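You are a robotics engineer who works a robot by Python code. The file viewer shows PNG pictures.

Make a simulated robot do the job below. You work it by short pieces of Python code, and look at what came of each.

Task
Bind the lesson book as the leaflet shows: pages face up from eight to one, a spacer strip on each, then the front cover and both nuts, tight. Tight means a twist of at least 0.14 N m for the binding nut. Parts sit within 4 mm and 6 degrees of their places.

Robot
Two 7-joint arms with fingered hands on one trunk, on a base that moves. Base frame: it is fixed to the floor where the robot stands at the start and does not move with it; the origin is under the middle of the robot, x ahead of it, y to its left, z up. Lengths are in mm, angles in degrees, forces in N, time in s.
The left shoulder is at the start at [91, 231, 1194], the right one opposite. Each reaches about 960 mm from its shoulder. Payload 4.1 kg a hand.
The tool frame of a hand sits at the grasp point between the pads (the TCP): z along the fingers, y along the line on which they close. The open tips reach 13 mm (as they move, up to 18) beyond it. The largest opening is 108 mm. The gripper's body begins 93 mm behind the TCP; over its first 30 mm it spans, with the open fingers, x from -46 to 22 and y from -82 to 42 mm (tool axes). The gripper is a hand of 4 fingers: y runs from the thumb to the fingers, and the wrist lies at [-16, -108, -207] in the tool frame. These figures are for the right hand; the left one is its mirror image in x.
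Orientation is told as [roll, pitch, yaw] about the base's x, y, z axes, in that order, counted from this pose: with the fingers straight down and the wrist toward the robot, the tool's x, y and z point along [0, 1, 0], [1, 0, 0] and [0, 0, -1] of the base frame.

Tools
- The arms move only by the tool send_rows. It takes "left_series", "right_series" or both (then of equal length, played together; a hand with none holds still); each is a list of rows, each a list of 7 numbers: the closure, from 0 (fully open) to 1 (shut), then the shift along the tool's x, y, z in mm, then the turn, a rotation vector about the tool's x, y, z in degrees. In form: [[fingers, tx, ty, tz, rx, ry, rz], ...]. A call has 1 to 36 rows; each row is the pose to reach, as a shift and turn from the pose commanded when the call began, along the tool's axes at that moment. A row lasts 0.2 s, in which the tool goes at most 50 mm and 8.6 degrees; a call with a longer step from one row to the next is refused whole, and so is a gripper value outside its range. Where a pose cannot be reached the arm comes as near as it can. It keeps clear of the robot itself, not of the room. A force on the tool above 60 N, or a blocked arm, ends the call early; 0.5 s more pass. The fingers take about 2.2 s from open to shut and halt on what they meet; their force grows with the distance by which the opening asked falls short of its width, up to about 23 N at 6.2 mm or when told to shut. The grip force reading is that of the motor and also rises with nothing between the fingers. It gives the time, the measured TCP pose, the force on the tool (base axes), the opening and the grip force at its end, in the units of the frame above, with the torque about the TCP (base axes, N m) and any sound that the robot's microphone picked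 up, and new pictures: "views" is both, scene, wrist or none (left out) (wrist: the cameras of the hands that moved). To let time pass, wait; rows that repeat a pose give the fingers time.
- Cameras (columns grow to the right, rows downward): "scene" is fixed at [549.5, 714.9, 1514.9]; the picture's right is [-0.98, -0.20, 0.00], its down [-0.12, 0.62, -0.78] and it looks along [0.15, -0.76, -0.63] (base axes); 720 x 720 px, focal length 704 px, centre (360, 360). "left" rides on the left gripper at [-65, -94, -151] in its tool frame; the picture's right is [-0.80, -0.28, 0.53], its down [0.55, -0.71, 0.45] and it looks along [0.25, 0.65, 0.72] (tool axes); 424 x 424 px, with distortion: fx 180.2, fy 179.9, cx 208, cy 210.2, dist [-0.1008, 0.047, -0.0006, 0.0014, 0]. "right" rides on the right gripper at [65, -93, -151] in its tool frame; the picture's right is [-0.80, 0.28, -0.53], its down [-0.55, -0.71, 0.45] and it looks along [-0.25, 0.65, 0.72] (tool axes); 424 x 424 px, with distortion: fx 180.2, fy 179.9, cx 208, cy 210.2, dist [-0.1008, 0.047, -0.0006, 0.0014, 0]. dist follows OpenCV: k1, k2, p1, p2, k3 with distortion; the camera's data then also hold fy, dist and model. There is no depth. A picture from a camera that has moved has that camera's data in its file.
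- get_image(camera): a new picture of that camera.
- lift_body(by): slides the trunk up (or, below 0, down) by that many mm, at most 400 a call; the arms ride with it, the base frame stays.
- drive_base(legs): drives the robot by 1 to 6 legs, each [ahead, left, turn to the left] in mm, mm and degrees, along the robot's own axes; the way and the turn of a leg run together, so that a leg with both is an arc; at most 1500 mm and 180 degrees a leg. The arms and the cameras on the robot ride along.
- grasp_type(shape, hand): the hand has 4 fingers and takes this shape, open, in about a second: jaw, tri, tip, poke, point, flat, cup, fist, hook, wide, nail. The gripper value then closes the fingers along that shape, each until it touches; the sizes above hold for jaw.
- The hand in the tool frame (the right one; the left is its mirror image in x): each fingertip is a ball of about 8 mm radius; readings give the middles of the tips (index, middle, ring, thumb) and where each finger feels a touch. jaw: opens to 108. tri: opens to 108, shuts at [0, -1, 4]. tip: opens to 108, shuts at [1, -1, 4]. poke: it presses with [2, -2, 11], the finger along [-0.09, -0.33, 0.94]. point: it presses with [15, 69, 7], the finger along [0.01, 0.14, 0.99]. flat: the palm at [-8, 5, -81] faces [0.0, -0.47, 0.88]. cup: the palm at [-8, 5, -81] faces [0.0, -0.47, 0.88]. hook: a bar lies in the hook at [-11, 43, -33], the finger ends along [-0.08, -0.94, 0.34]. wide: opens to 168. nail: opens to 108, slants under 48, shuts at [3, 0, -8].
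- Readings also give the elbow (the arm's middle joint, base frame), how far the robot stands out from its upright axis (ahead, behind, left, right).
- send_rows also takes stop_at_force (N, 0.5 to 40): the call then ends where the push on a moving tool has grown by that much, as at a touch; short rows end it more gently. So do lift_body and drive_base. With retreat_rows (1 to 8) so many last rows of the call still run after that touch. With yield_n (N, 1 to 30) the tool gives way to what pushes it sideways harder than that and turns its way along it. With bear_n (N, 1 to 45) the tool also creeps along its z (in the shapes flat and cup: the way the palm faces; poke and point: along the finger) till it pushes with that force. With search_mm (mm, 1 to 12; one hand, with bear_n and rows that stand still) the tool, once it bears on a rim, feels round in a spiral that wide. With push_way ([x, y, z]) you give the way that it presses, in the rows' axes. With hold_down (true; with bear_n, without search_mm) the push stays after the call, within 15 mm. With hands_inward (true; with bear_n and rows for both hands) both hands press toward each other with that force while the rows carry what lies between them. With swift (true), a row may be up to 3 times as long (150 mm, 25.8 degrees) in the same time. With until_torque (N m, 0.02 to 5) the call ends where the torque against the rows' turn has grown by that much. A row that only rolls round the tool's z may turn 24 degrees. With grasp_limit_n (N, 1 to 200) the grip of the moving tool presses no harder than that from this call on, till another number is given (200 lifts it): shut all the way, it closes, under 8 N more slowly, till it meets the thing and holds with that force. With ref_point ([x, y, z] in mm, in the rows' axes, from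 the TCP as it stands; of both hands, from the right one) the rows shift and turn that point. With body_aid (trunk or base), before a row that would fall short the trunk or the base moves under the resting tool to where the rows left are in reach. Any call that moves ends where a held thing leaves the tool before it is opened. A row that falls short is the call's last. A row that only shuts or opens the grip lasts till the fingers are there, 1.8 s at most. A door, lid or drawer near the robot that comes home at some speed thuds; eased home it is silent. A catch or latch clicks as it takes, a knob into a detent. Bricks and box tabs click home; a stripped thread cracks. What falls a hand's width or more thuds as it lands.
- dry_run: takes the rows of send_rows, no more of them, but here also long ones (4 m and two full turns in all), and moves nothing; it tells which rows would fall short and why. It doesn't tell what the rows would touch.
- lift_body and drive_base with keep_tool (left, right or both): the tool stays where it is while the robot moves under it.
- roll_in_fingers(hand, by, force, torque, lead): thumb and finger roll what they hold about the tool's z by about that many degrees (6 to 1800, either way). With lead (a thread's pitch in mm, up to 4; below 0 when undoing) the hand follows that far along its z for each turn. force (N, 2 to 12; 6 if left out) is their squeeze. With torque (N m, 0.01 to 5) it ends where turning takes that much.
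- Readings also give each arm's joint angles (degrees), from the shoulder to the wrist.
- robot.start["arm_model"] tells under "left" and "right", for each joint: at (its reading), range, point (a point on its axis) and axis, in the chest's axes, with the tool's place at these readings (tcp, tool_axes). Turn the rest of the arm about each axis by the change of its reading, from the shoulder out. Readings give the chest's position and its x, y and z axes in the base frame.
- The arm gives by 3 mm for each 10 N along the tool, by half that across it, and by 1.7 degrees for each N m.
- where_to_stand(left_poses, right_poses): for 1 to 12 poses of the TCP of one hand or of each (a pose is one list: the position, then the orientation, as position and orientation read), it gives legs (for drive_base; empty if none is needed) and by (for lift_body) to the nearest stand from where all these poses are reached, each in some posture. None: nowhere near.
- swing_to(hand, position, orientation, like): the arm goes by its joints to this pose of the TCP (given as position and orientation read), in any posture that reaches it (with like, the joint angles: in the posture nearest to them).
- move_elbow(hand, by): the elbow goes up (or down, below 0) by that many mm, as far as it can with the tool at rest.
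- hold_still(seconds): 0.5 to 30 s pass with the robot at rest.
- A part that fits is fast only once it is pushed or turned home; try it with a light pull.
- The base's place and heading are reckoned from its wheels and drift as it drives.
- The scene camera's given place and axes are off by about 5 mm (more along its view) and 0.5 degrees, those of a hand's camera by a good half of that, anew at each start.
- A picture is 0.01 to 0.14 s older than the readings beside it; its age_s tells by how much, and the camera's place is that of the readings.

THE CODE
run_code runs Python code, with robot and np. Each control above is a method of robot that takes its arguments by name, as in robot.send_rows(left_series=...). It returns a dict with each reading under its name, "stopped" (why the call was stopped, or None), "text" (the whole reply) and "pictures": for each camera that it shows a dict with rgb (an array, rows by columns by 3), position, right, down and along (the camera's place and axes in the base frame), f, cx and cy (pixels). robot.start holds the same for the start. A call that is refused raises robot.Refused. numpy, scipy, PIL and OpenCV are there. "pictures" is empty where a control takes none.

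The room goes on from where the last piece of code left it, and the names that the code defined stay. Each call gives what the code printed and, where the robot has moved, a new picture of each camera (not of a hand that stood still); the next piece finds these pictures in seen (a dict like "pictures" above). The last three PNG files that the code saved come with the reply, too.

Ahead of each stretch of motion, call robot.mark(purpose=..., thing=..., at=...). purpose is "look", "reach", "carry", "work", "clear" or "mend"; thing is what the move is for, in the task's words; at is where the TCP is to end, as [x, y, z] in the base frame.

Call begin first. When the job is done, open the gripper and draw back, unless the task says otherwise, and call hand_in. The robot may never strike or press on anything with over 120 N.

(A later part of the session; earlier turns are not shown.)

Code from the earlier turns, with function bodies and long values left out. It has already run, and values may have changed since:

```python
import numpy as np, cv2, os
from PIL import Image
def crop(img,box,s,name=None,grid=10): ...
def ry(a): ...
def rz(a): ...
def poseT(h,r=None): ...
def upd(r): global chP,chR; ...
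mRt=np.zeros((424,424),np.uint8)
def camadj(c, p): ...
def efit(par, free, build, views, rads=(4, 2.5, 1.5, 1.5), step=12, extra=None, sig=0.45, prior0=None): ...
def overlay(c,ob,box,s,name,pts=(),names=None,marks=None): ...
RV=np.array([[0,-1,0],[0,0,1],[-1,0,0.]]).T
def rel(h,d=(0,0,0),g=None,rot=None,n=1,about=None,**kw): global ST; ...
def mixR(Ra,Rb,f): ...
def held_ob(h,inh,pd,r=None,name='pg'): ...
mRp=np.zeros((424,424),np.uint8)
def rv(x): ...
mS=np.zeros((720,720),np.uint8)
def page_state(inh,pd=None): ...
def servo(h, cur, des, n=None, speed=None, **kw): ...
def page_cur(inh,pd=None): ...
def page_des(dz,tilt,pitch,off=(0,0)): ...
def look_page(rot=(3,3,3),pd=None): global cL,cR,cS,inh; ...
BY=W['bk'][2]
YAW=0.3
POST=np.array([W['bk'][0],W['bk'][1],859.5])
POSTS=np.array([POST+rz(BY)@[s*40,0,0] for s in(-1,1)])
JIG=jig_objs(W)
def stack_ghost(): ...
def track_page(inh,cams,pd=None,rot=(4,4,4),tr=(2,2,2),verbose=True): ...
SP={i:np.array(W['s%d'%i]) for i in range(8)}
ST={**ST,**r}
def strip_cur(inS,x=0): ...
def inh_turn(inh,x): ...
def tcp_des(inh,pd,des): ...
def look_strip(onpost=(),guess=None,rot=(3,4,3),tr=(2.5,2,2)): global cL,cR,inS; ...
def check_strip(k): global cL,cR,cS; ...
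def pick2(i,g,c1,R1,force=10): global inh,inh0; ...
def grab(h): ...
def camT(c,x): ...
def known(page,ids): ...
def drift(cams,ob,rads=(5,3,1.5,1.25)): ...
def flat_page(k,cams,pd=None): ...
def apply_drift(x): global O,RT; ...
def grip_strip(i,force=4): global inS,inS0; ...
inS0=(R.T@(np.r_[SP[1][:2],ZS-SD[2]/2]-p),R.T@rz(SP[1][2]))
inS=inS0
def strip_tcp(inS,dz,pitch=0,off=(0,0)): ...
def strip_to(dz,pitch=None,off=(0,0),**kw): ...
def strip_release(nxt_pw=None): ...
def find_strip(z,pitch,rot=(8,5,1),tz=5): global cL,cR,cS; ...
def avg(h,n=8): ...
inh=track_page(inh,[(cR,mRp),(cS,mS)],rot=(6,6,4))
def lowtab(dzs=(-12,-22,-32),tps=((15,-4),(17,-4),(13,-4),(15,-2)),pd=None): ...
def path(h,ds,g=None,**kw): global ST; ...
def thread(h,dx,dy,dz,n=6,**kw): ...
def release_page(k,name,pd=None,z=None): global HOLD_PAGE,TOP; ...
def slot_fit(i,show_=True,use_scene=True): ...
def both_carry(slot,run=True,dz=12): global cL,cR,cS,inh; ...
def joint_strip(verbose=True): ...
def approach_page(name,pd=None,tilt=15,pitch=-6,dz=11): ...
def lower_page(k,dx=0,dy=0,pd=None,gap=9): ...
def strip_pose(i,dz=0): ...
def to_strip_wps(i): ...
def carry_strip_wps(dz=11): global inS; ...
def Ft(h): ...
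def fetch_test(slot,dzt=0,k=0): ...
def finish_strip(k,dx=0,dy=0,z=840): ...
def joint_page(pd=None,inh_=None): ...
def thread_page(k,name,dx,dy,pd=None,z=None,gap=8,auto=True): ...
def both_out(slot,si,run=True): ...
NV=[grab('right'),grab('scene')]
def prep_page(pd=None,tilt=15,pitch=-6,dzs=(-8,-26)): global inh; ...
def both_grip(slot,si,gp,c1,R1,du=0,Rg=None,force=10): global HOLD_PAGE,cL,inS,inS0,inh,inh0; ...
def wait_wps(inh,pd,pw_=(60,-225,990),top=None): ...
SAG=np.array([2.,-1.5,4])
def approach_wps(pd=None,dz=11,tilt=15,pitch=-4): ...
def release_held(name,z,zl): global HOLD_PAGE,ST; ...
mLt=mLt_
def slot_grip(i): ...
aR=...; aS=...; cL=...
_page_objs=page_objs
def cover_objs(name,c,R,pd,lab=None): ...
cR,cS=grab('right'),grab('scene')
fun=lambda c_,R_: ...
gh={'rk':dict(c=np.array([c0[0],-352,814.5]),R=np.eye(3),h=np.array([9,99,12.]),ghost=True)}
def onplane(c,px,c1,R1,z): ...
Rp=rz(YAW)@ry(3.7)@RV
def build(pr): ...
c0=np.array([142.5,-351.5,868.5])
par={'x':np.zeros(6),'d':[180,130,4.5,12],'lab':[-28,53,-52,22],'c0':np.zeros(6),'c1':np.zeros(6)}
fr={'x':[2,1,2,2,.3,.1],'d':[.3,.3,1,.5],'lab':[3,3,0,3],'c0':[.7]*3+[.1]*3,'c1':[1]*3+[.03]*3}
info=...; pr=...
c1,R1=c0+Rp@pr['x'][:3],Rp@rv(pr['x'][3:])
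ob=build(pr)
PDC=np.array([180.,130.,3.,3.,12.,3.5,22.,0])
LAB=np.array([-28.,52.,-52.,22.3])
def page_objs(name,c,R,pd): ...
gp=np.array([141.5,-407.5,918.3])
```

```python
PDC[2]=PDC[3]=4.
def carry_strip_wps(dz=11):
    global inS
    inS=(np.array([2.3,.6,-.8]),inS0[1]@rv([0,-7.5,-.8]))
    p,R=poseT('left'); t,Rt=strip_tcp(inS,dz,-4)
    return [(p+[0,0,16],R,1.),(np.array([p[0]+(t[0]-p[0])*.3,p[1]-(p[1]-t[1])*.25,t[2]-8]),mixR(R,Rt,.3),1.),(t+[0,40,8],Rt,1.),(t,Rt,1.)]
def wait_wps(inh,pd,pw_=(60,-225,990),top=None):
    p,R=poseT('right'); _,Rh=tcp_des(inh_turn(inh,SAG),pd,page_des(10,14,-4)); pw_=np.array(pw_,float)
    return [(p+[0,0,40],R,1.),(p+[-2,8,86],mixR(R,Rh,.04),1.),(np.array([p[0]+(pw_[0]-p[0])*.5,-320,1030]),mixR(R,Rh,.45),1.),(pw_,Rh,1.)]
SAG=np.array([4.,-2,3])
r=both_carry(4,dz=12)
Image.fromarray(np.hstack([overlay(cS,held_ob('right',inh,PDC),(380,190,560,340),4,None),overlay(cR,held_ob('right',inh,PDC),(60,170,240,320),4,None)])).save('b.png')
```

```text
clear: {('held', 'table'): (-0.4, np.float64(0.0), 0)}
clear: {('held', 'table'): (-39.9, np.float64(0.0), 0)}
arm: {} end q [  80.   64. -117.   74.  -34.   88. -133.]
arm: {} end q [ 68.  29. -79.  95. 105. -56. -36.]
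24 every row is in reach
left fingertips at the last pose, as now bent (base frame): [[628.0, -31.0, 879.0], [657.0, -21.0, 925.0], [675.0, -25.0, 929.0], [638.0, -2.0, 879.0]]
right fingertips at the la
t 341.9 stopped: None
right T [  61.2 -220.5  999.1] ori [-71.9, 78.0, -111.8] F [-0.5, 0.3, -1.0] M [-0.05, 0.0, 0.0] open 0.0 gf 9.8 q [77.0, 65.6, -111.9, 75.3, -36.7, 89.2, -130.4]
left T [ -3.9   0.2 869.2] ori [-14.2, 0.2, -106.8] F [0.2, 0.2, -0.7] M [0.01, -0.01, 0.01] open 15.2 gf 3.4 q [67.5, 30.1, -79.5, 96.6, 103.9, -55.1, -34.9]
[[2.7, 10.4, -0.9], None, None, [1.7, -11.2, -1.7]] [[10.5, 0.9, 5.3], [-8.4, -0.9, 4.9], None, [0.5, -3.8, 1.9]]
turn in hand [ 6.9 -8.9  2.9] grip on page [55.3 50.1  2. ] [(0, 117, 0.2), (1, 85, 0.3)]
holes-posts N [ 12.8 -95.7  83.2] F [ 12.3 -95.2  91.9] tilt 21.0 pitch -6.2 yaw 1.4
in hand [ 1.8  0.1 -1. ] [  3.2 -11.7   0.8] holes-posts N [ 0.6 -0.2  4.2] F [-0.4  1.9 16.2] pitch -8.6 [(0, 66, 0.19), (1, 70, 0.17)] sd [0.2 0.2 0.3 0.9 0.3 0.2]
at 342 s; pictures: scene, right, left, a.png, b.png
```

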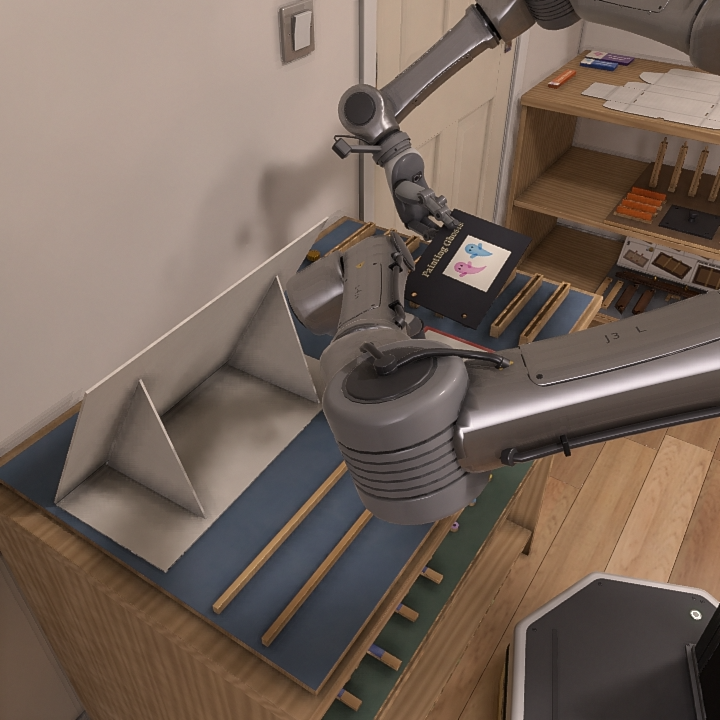

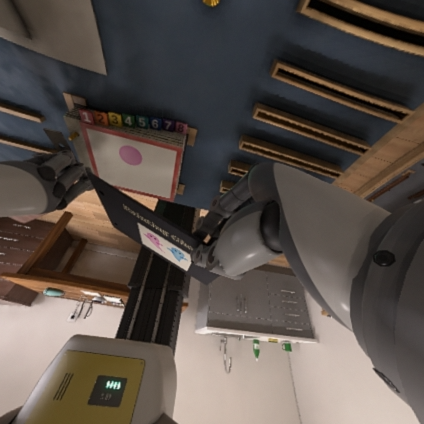

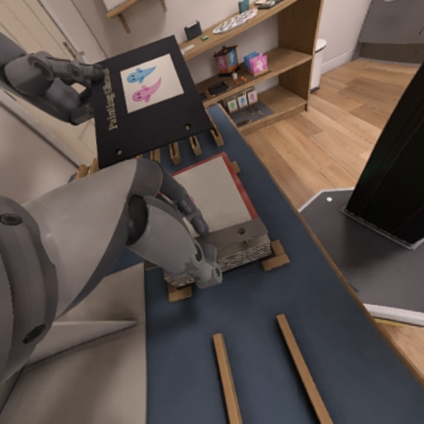

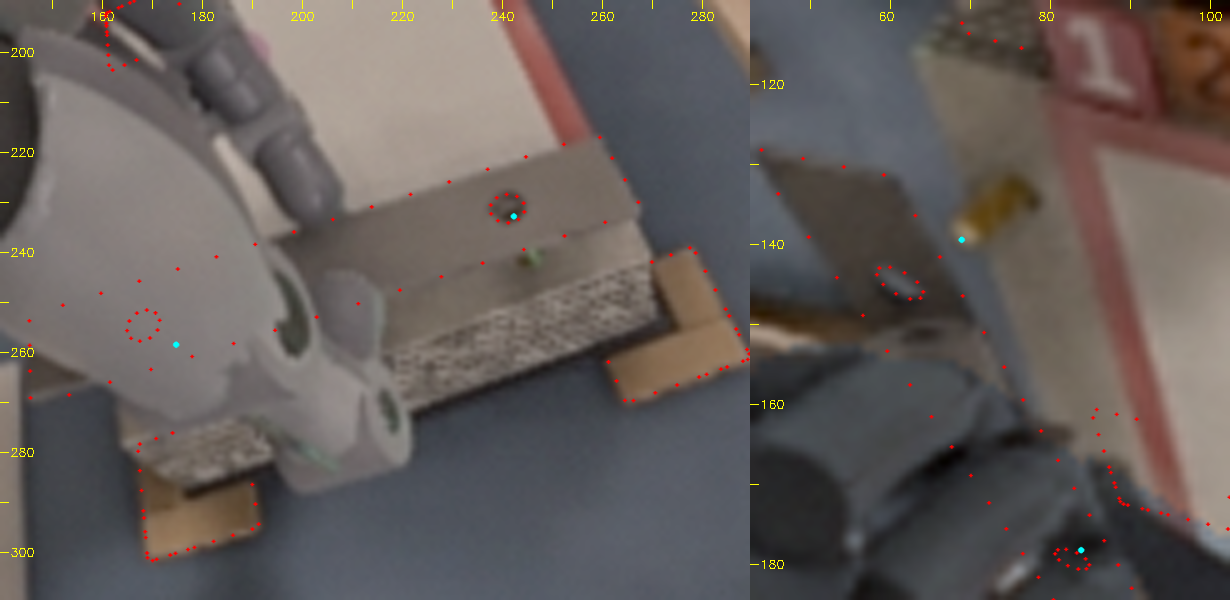

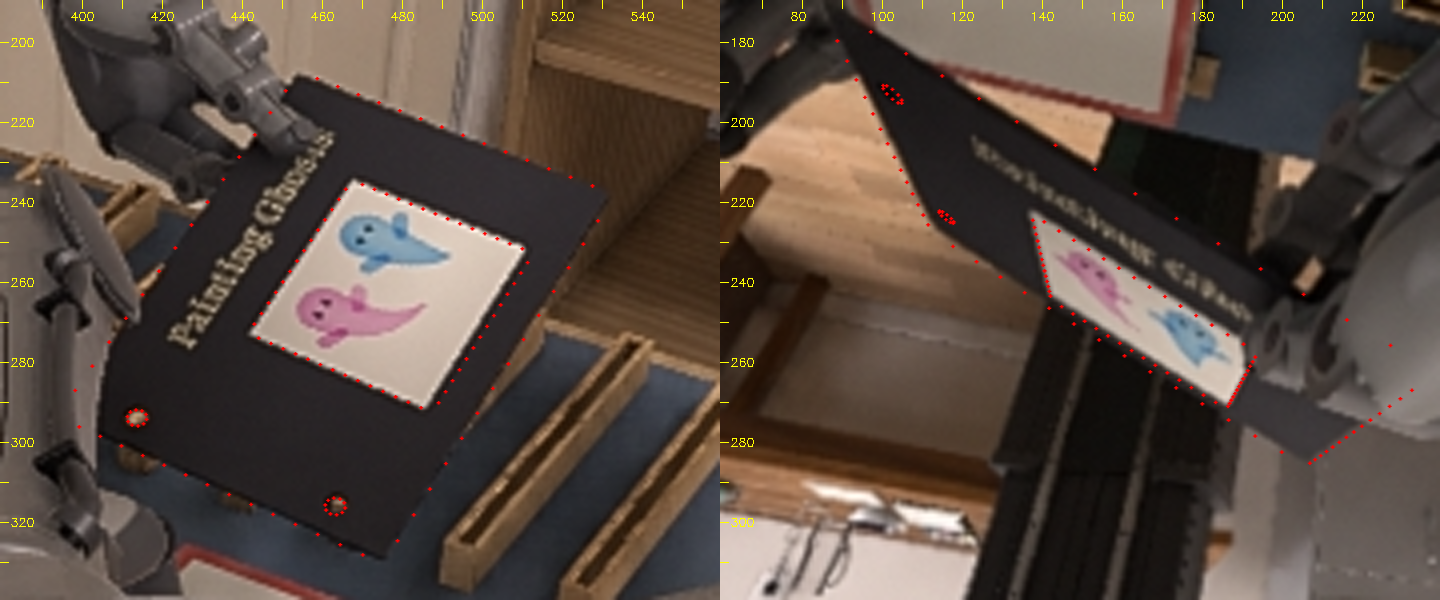

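```python
r=strip_to(5,-3,off=(.4,0),n=3)
look_strip(rot=(2,4,2),tr=(1.5,1.5,1.5))
for _ in range(2): look_strip(rot=(1,1,1),tr=(.7,.7,.7))
```

```text
t 343.0 stopped: None
left T [ -3.6  -1.6 867. ] ori [-19.9, 0.3, -108.6] F [0.9, -1.5, -0.1] M [0.01, 0.0, -0.01] open 15.2 gf 3.0 q [67.3, 26.8, -77.8, 89.5, 110.2, -61.6, -39.2]
in hand [ 2.2 -0.6 -1.5] [  2.6 -11.2  -1.3] holes-posts N [1.1 1.3 6.5] F [ 1.  -1.9  9.9] pitch -2.4 [(0, 62, 0.19), (1, 64, 0.18)] sd [0.2 0.2 0.4 1.  0.4 0.4]
in hand [ 2.2 -0.7 -1.2] [  2.1 -11.2  -0.8] holes-posts N [0.9 1.  6.2] F [ 0.9 -1.4  9.5] pitch -2.4 [(0, 62, 0.17), (1, 64, 0.18)] sd [0.2 0.2 0.4 1.  0.4 0.3]
in hand [ 2.2 -0.7 -1.2] [  2.2 -11.3  -0.9] holes-posts N [1.  1.  6.1] F [ 0.9 -1.5  9.6] pitch -2.5 [(0, 62, 0.18), (1, 64, 0.18)] sd [0.2 0.2 0.4 1.1 0.4 0.4]
at 343 s; pictures: scene, left, a.png
```

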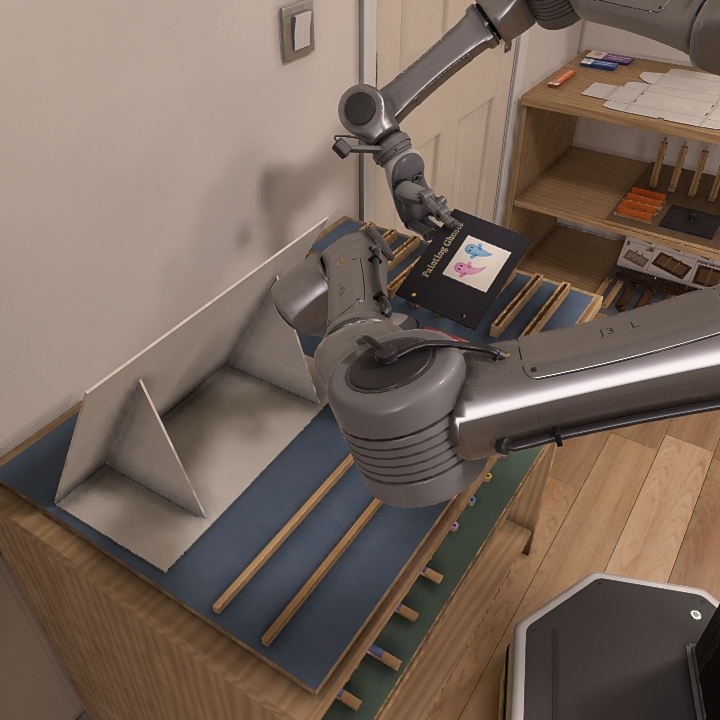

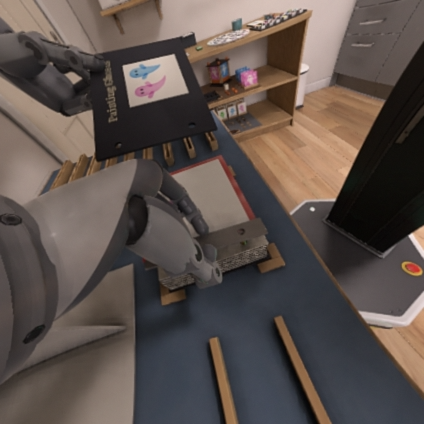

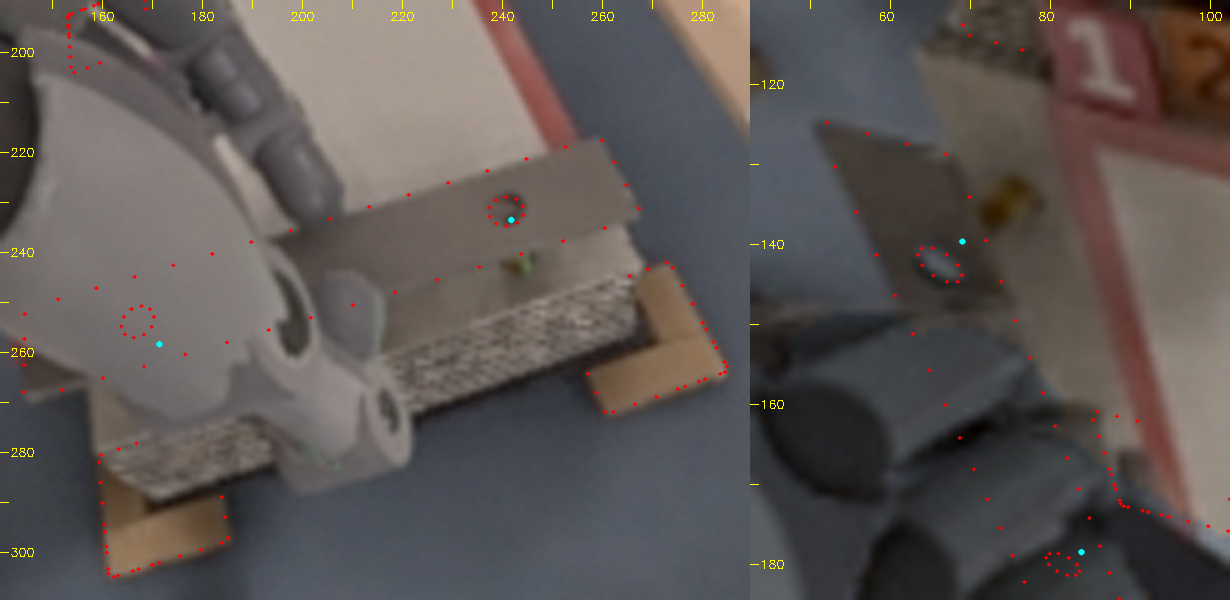

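```python
c_,Rs=strip_cur(inS)
r=rel('left',(-.4,.2,-4.5),rot=(0,0,1.4),about=c_,n=2)
look_strip(rot=(2,3,2),tr=(1.5,1.5,1.5)); look_strip(rot=(1,1,1),tr=(.7,.7,.7))
```

```text
t 343.9 stopped: None
left T [ -4.1  -0.5 860.7] ori [-20.1, 0.4, -107.1] F [-0.2, -0.4, -0.3] M [0.0, 0.01, -0.01] open 15.2 gf 3.1 q [66.8, 27.0, -78.1, 89.7, 109.5, -60.5, -38.0]
in hand [ 1.5 -0.2 -1.8] [  1. -12.   0.] holes-posts N [ 0.  -0.1  0.3] F [-0.1  0.9  4.5] pitch -3.0 [(0, 63, 0.1), (1, 63, 0.13)] sd [0.2 0.2 0.3 1.  0.4 0.3]
in hand [ 1.5 -0.2 -1.8] [  1.1 -12.    0.1] holes-posts N [ 0.  -0.1  0.3] F [-0.1  0.9  4.5] pitch -3.0 [(0, 63, 0.11), (1, 63, 0.14)] sd [0.2 0.2 0.3 1.  0.4 0.3]
at 344 s; pictures: scene, left, a.png
```

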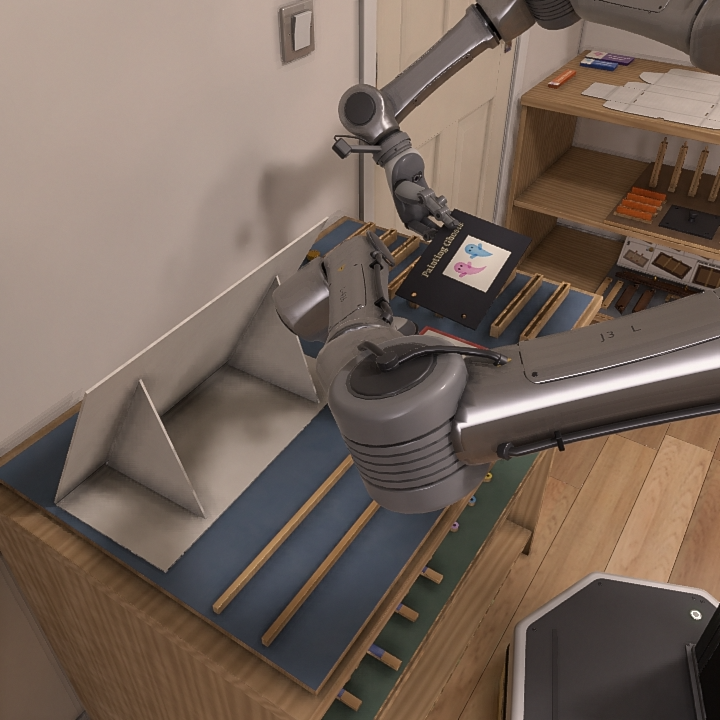

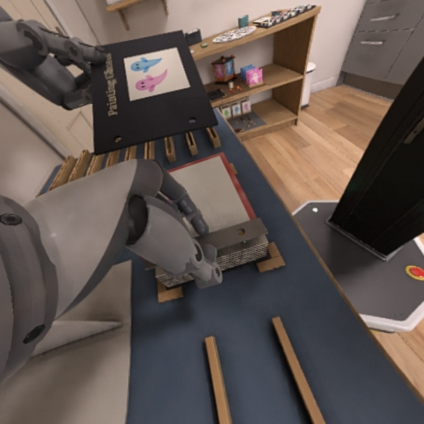

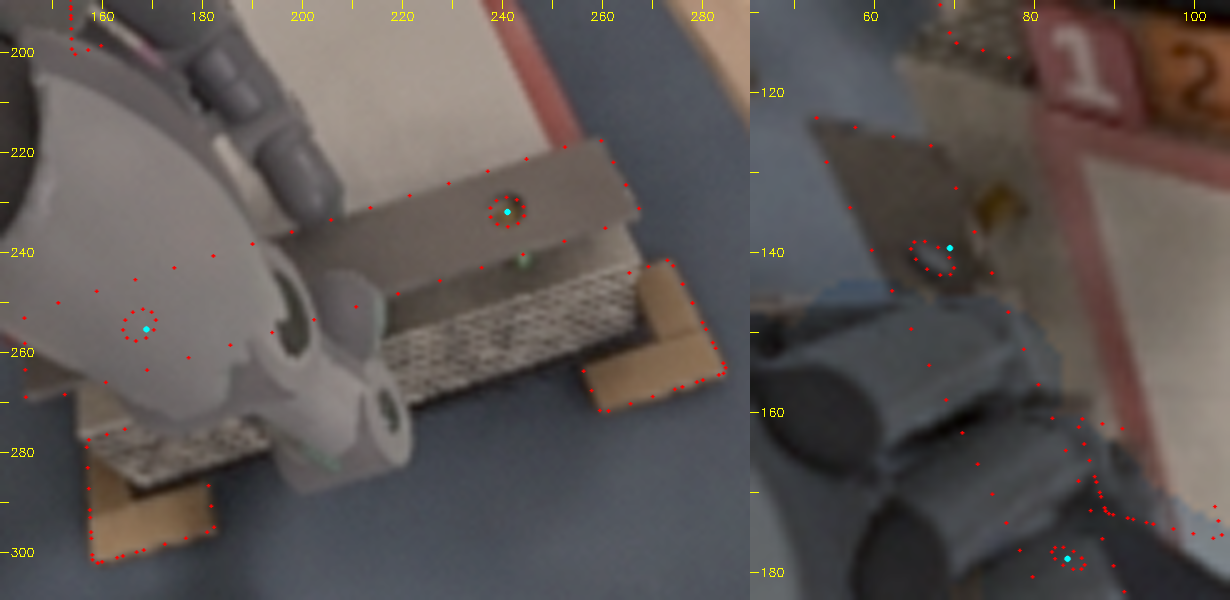

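```python
r=thread('left',.5,-.1,-11.5,n=4); print(Ft('left'))
look_strip(rot=(3,6,2),tr=(1.5,1.5,2))
```

```text
t 345.4 stopped: None
left T [ -3.4   0.2 849.6] ori [-20.1, 0.4, -107.1] F [-0.5, 0.6, -0.1] M [0.0, 0.03, 0.02] open 15.0 gf 3.2 q [65.9, 26.1, -78.3, 88.1, 109.0, -60.5, -39.1]
[-0.7  0.4 -0.1]
in hand [ 2.1 -0.3 -2.1] [ 1.7 -9.9 -0.7] holes-posts N [ 1.3  1.3 -9.3] F [ 1.3  1.1 -8. ] pitch -0.9 [(0, 61, 0.17), (1, 63, 0.16)] sd [0.2 0.3 0.4 1.  0.4 0.3]
at 345 s; pictures: scene, left, a.png
```

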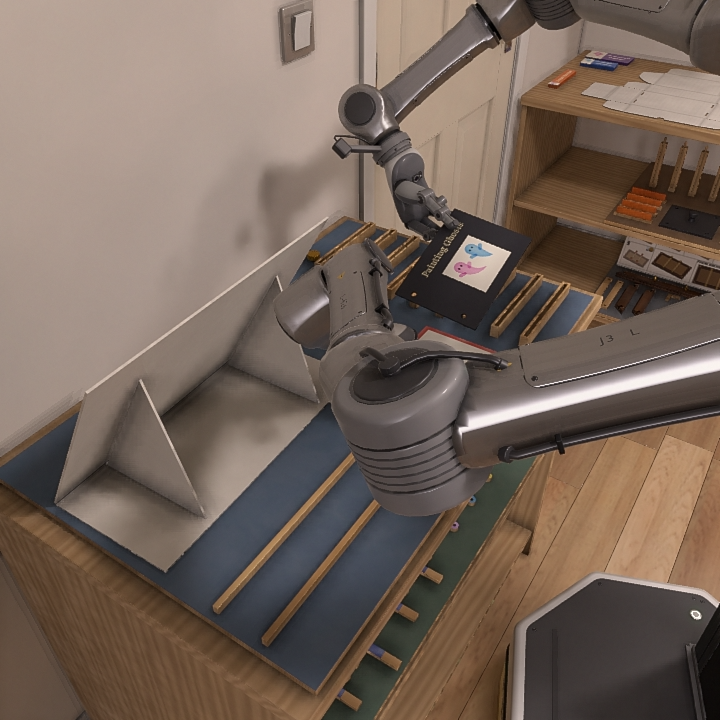

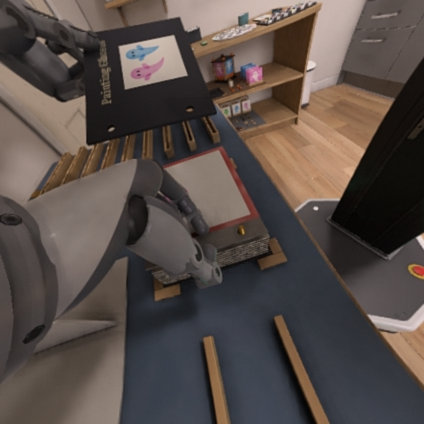

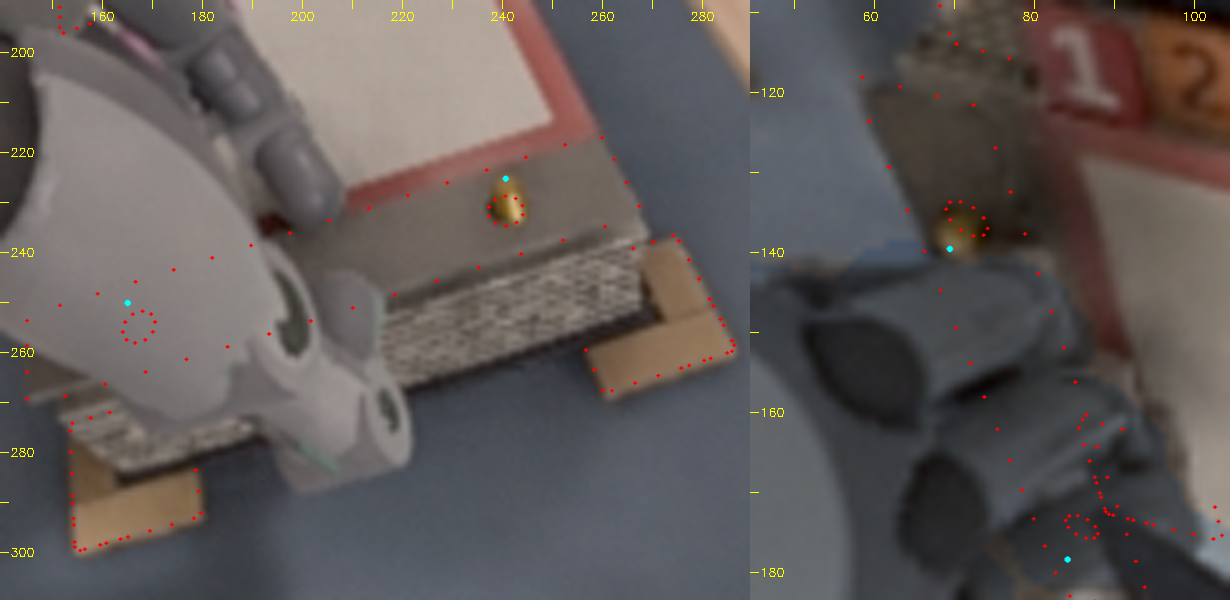

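```python
r=path('left',[(-.7,-.8,-.8),(-.7,-.8,-1.8)]); print(Ft('left'))
r=strip_release(); check_strip(7)
```

```text
t 346.3 stopped: None
left T [ -4.9  -1.1 848.1] ori [-20.1, 0.4, -107.1] F [0.6, 0.6, 0.5] M [-0.02, -0.01, 0.0] open 14.5 gf 3.3 q [65.8, 26.1, -78.4, 88.2, 108.8, -60.3, -39.0]
[0.3 0.8 0.5]
t 347.8 stopped: None
left T [ -5.   -1.3 848.1] ori [-20.1, 0.4, -107.1] F [-0.1, -0.1, 0.1] M [-0.03, 0.04, 0.01] open 29.7 gf 0.0 q [65.8, 26.1, -78.4, 88.2, 108.8, -60.3, -39.0]
t 350.3 stopped: None
left T [ 44.2 130.8 861.6] ori [4.0, 8.3, -89.8] F [-0.6, 0.4, -0.5] M [0.03, -0.01, -0.03] open 29.7 gf 0.0 q [67.0, 43.4, -85.7, 105.0, 75.9, -44.0, -15.9]
strip centre [ -2.5  -1.1 843.1] ends z 842.3 844.0 [(0, 73, 0.18), (1, 71, 0.19)]
at 350 s; pictures: scene, left, a.png
```

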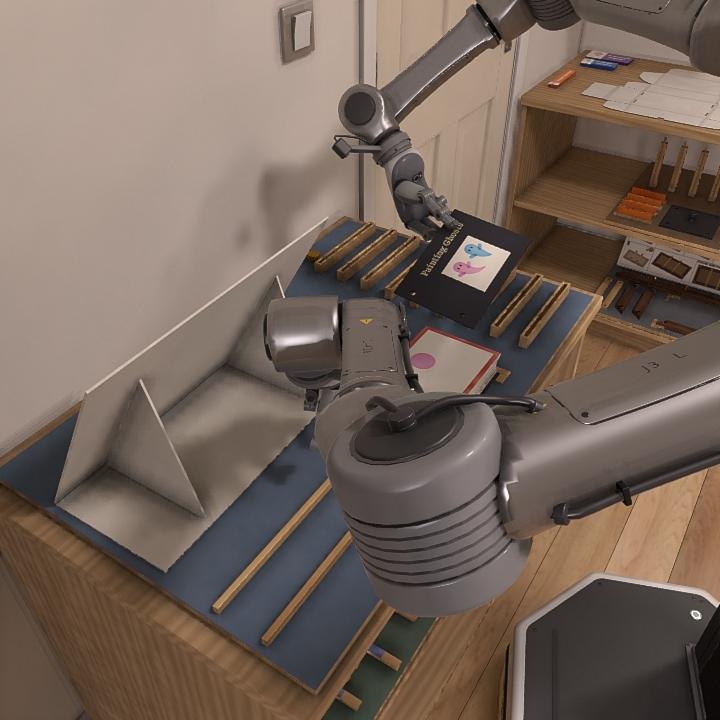

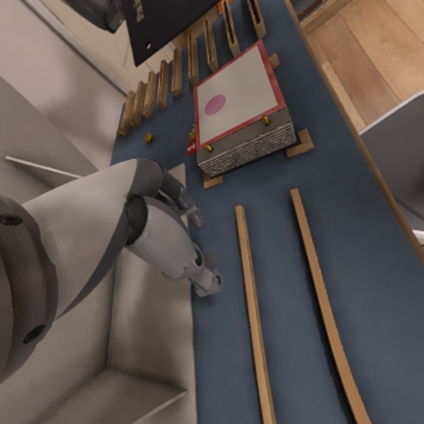

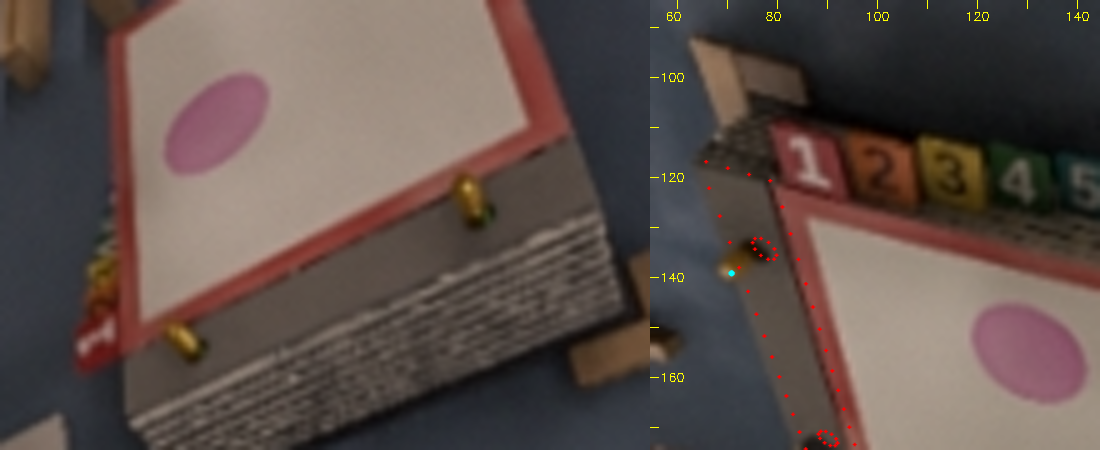

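```python
def refit_cover(show=True):
    global PDC,LAB,inh
    p,R=poseT('right'); c0,Rp=p+R@inh[0],R@inh[1]; cams=[(cR,mRp),(cL,mLt),(cS,mS)]
    pdf=lambda pr:np.r_[pr['d'][:3],pr['d'][2],pr['d'][3],pr['d'][4],22,0]
    def build(pr): return {**cover_objs('pg',c0+Rp@pr['x'][:3],Rp@rv(pr['x'][3:]),pdf(pr),pr['lab']),**JIG,**stack_ghost()}
    par={'x':np.zeros(6),'d':PDC[[0,1,2,4,5]],'lab':LAB}; fr={'x':[3]*6,'d':[.7,.7,.4,.5,.3],'lab':[1.5]*4}
    for i in range(3): par['c%d'%i]=np.zeros(6); fr['c%d'%i]=[.5]*3+[.08]*3 if i<2 else [.4]*3+[.02]*3
    pr,info=efit(par,fr,build,[((lambda pr,c=c,i=i:camadj(c,pr['c%d'%i])),m_,None) for i,(c,m_) in enumerate(cams)],rads=(2,1.5,1.25,1),step=7,sig=.35)
    print(np.round(pr['d'],1),np.round(pr['lab'],1),info['sd']['d'].round(2).tolist(),info['stat'])
    PDC=pdf(pr); LAB=pr['lab']; c,Rq=c0+Rp@pr['x'][:3],Rp@rv(pr['x'][3:]); inh=(R.T@(c-p),R.T@Rq); page_state(inh,PDC); return pr,build(pr)
inh=track_page(inh,[(cR,mRp),(cS,mS),(cL,mLt)],pd=PDC,rot=(4,4,3))
pr,ob=refit_cover()
prep_page(PDC,tilt=13,pitch=-1,dzs=(-8,)); lowtab((-8,),((14,-1),(15,-1),(14,-2.5),(12,-2.5)),PDC); print(POST,BY)
```

```text
turn in hand [ 6.1 -8.   2.1] grip on page [55.8 50.3  1.3] [(0, 121, 0.18), (1, 90, 0.3), (2, 72, 0.23)]
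[178.9 129.2   3.9  11.6   2.5] [-28.2  52.6 -49.2  21.7] [0.27, 0.26, 0.2, 0.22, 0.12] [(0, 143, 0.15), (1, 81, 0.16), (2, 110, 0.11)]
holes-posts N [ 14.2 -92.   86.3] F [ 13.8 -92.7  94.3] tilt 20.2 pitch -5.7 yaw 0.5
posts [-1.7, -0.86, 0.89] [0.21, 0.29, 0.25] was [-2.42, -0.19, 0.32] [(0, 71, 0.27), (1, 70, 0.19)]
turn in hand [ 6.  -8.2  2.1] grip on page [56.3 49.8  0.8] [(0, 121, 0.16), (1, 94, 0.1), (2, 73, 0.22)]
holes-posts N [ 14.1 -91.8  86.4] F [ 13.7 -92.5  94.4] tilt 20.2 pitch -5.7 yaw 0.4
clear: {('held', 'postN'): (9.8, np.float64(1.0), 1), ('held', 'postF'): (11.1, np.float64(1.0), 5), ('hand', 'stack'): (18.2, np.float64(1.0), 5), ('held', 'stack'): (18.9, np.float64(1.0), 0)}
arm: {} end q [  66.   47. -110.   57.  -30.   88. -139.]
-8 13 -1 [  53. -132.  880.] [  49.   42.  -70.   49.  -60.  102. -130.] {} {'stack': 4}
-8 14 -1 [  53. -131.  882.] [  49.   43.  -70.   50.  -61.  102. -129.] {} {'stack': 6}
-8 15 -1 [  52. -131.  884.] [  50.   43.  -71.   50.  -61.  102. -128.] {} {'stack': 8}
-8 14 -2.5 [  52. -131.  883.] [  49.   44.  -70.   52.  -61.  100. -128.] {} {'stack': 8}
-8 12 -2.5 [  52. -132.  879.] [  49.   43.  -70.   51.  -61.  100. -130.] {} {'stack': 3}
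[ -2.   -0.6 859.5] 0.9573355186779666
at 350 s; pictures: none, as the robot has not moved
```

```python
r=approach_page('front cover',pd=PDC,dz=9,tilt=13.5,pitch=-1.5); pr,ob=refit_cover()
c2=camadj(avg('left',4),pr['c1']); overlay(c2,ob,(160,70,300,180),8,'b.png',pts=POSTS);
```

```text
t 352.6 stopped: None
right T [  52.4 -130.6  899.5] ori [-109.2, 83.3, -147.3] F [-0.1, 0.1, -0.3] M [-0.03, 0.01, 0.03] open 0.0 gf 9.8 q [67.9, 47.9, -110.9, 60.0, -29.8, 86.6, -137.6]
{}
turn in hand [ 5.6 -9.7  2.6] grip on page [55.8 49.8  2.8] [(0, 93, 0.21), (1, 136, 0.15), (2, 70, 0.12)]
holes-posts N [-1.6 -2.1  4.1] F [-1.7 -1.1  5.5] tilt 15.2 pitch -1.1 yaw 1.7
[178.4 129.5   3.8  10.5   2.6] [-28.8  52.1 -49.3  21.5] [0.29, 0.23, 0.19, 0.22, 0.11] [(0, 109, 0.15), (1, 153, 0.12), (2, 85, 0.08)]
holes-posts N [-1.7 -1.8  4.1] F [-1.8 -0.6  5.5] tilt 15.2 pitch -1.0 yaw 1.8
at 353 s; pictures: scene, right, a.png, b.png
```

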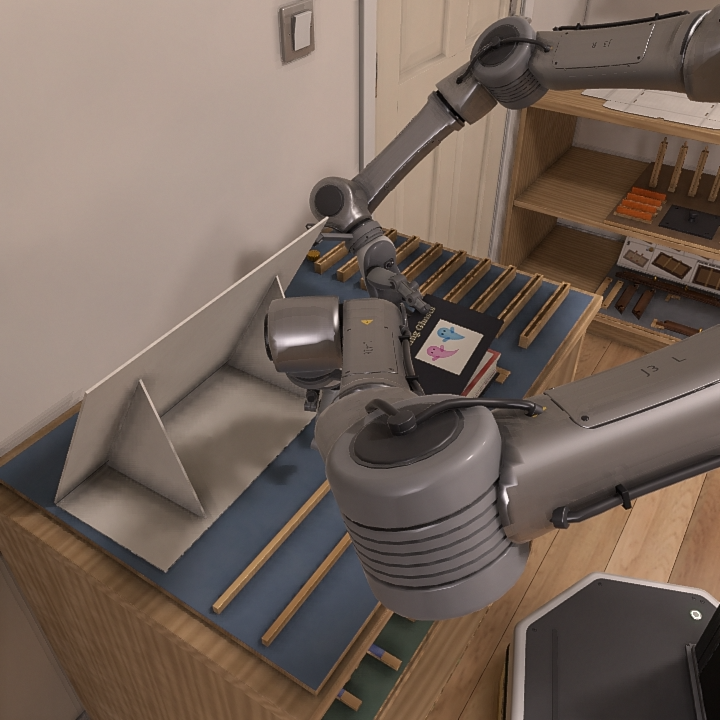

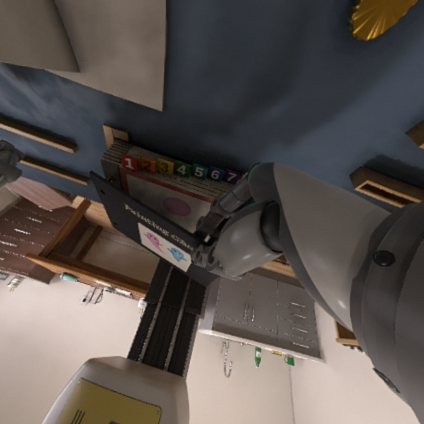

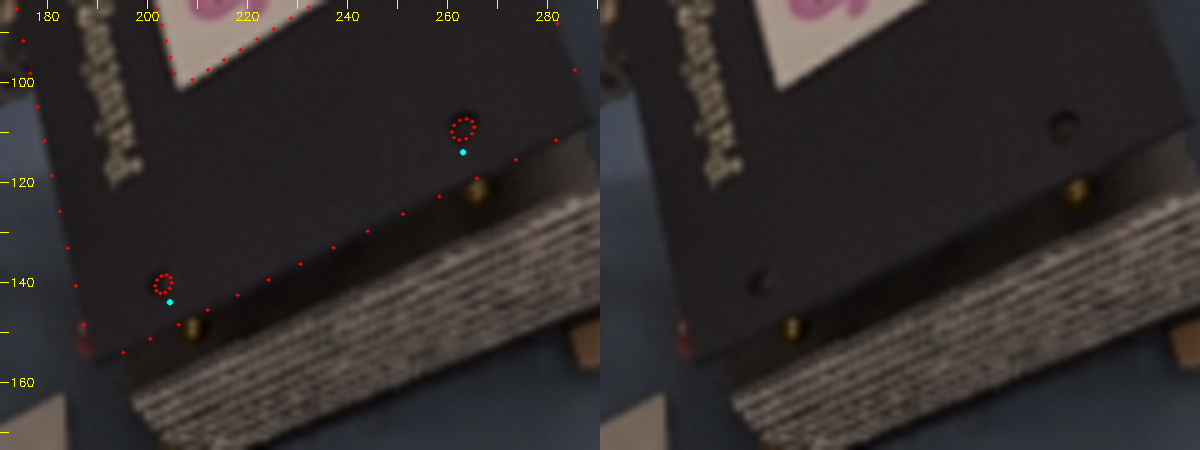

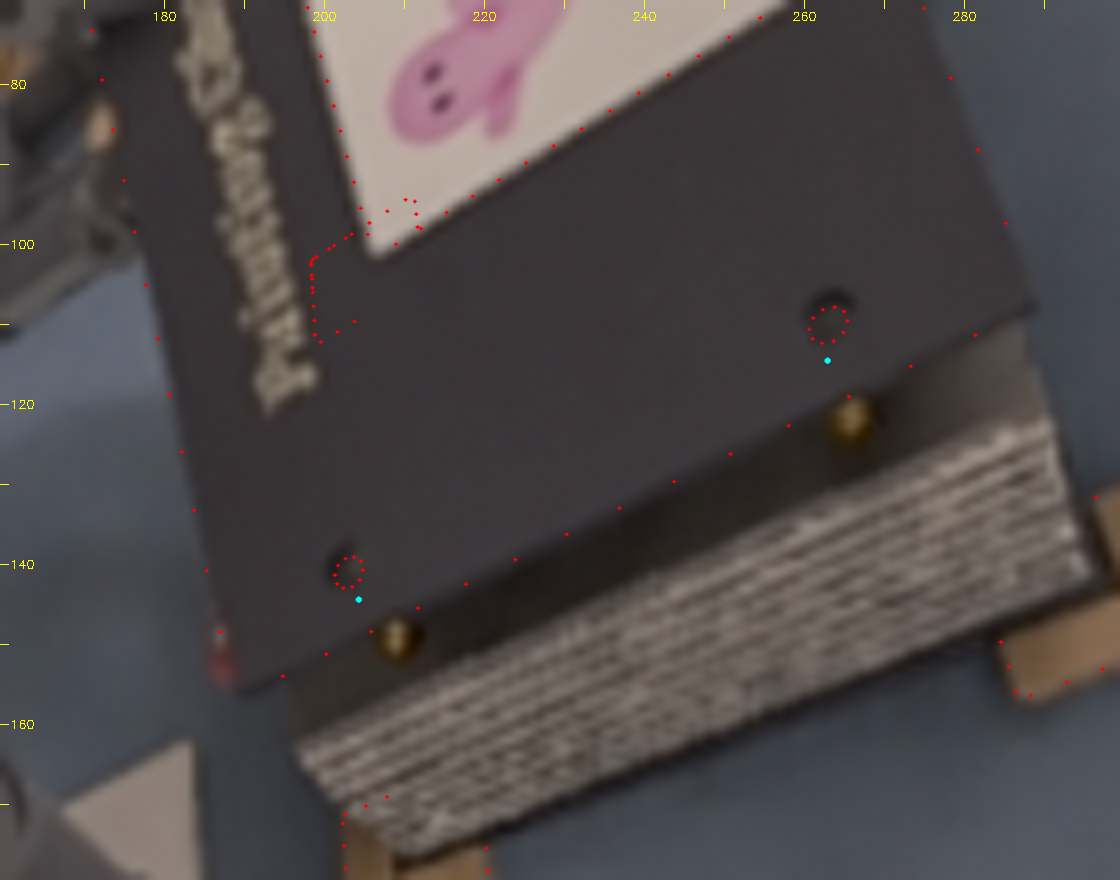

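```python
PDC[4]=PDC[0]/2-78.3
def cover_to(dz,tilt,pitch,off=(.3,.2),**kw):
    r=servo('right',page_cur(inh,PDC),page_des(dz,tilt,pitch,off),**kw); upd(r); return r
r=cover_to(4,13.5,-1.2,n=2); look_page(pd=PDC)
def cover_pic():
    c=avg('left',4); p,R=poseT('right'); H=page_state(inh,PDC)
    Image.fromarray(crop(c['rgb'],(180,95,290,165),11,grid=0)).save('b.png')
cover_pic()
```

```text
t 353.5 stopped: None
right T [  53.  -129.9  893.9] ori [-121.5, 84.9, -160.7] F [-0.4, -0.4, -0.3] M [-0.04, -0.02, 0.03] open 0.0 gf 10.5 q [66.6, 48.4, -109.9, 60.0, -29.2, 85.5, -139.0]
turn in hand [  6.4 -10.    4. ] grip on page [54.3 50.   1.7] [(0, 93, 0.18), (1, 139, 0.12), (2, 71, 0.09)]
holes-posts N [-1.6 -1.9  2.5] F [-1.7 -0.3  5.1] tilt 13.5 pitch -1.8 yaw 2.1
holes-posts N [-1.6 -1.9  2.5] F [-1.7 -0.3  5.1] tilt 13.5 pitch -1.8 yaw 2.1
at 353 s; pictures: scene, right, a.png, b.png
```

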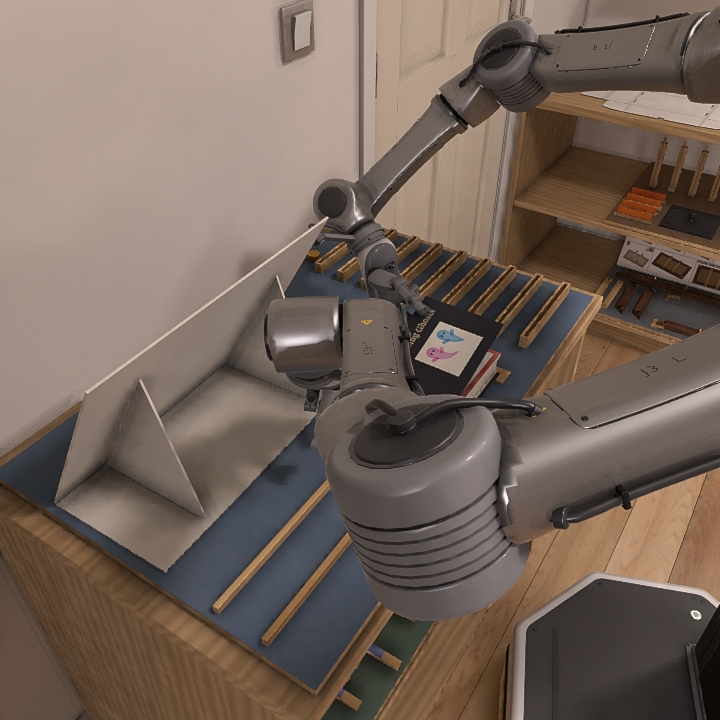

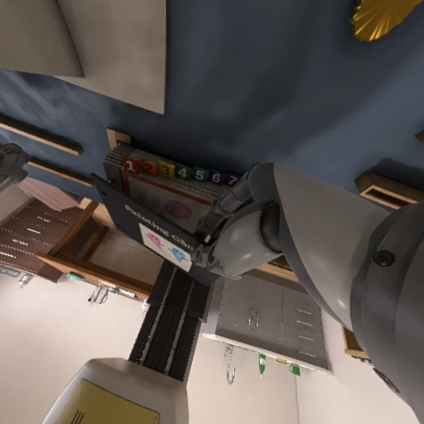

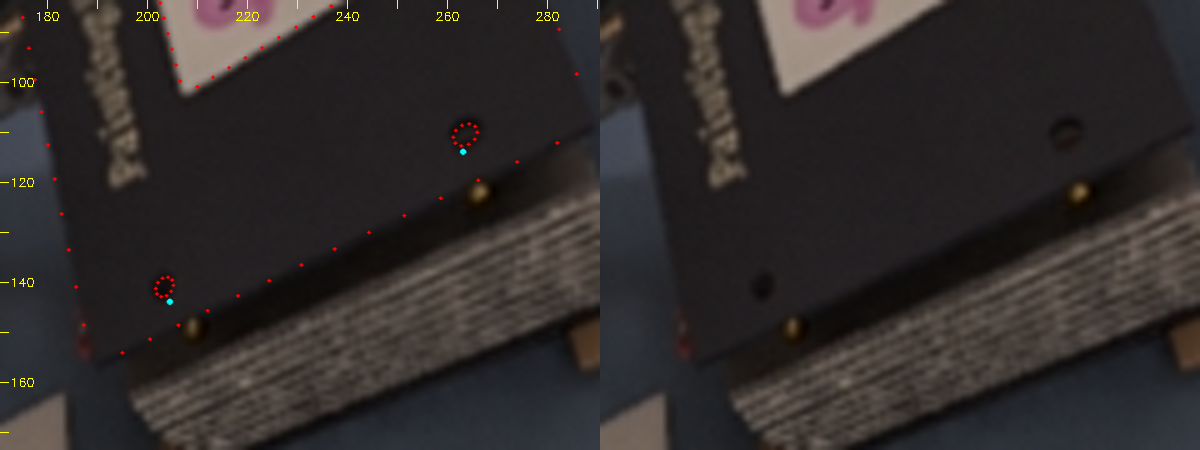

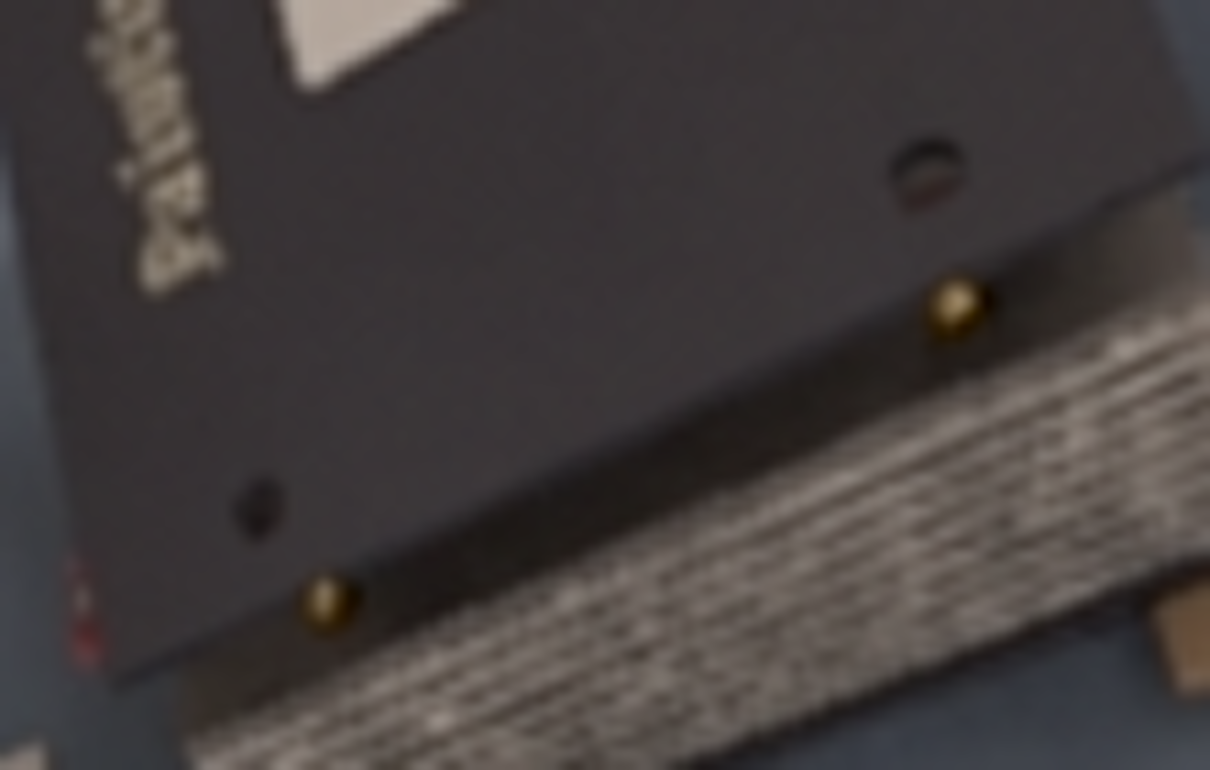

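```python
r=cover_to(3.8,13.5,-1.5,n=3); look_page(pd=PDC); cover_pic(); print(ST.get('right_touch'))
```

```text
t 354.6 stopped: None
right T [  53.1 -129.3  893.4] ori [-121.3, 84.3, -161.3] F [-0.2, 0.3, -0.1] M [-0.03, -0.03, -0.04] open 0.0 gf 10.2 q [66.3, 48.5, -109.8, 60.0, -28.8, 85.4, -138.3]
turn in hand [ 7.1 -8.9  1.8] grip on page [54.1 49.6  1.3] [(0, 95, 0.17), (1, 142, 0.14), (2, 66, 0.07)]
holes-posts N [5.6 3.6 3. ] F [5.5 1.2 6.5] tilt 12.8 pitch -2.5 yaw -0.8
holes-posts N [5.6 3.6 3. ] F [5.5 1.2 6.5] tilt 12.8 pitch -2.5 yaw -0.8
[[9.9, 2.2, 5.2], [-9.8, -0.7, 4.4], None, [-0.4, -4.2, 2.0]]
at 355 s; pictures: scene, a.png, b.png
```

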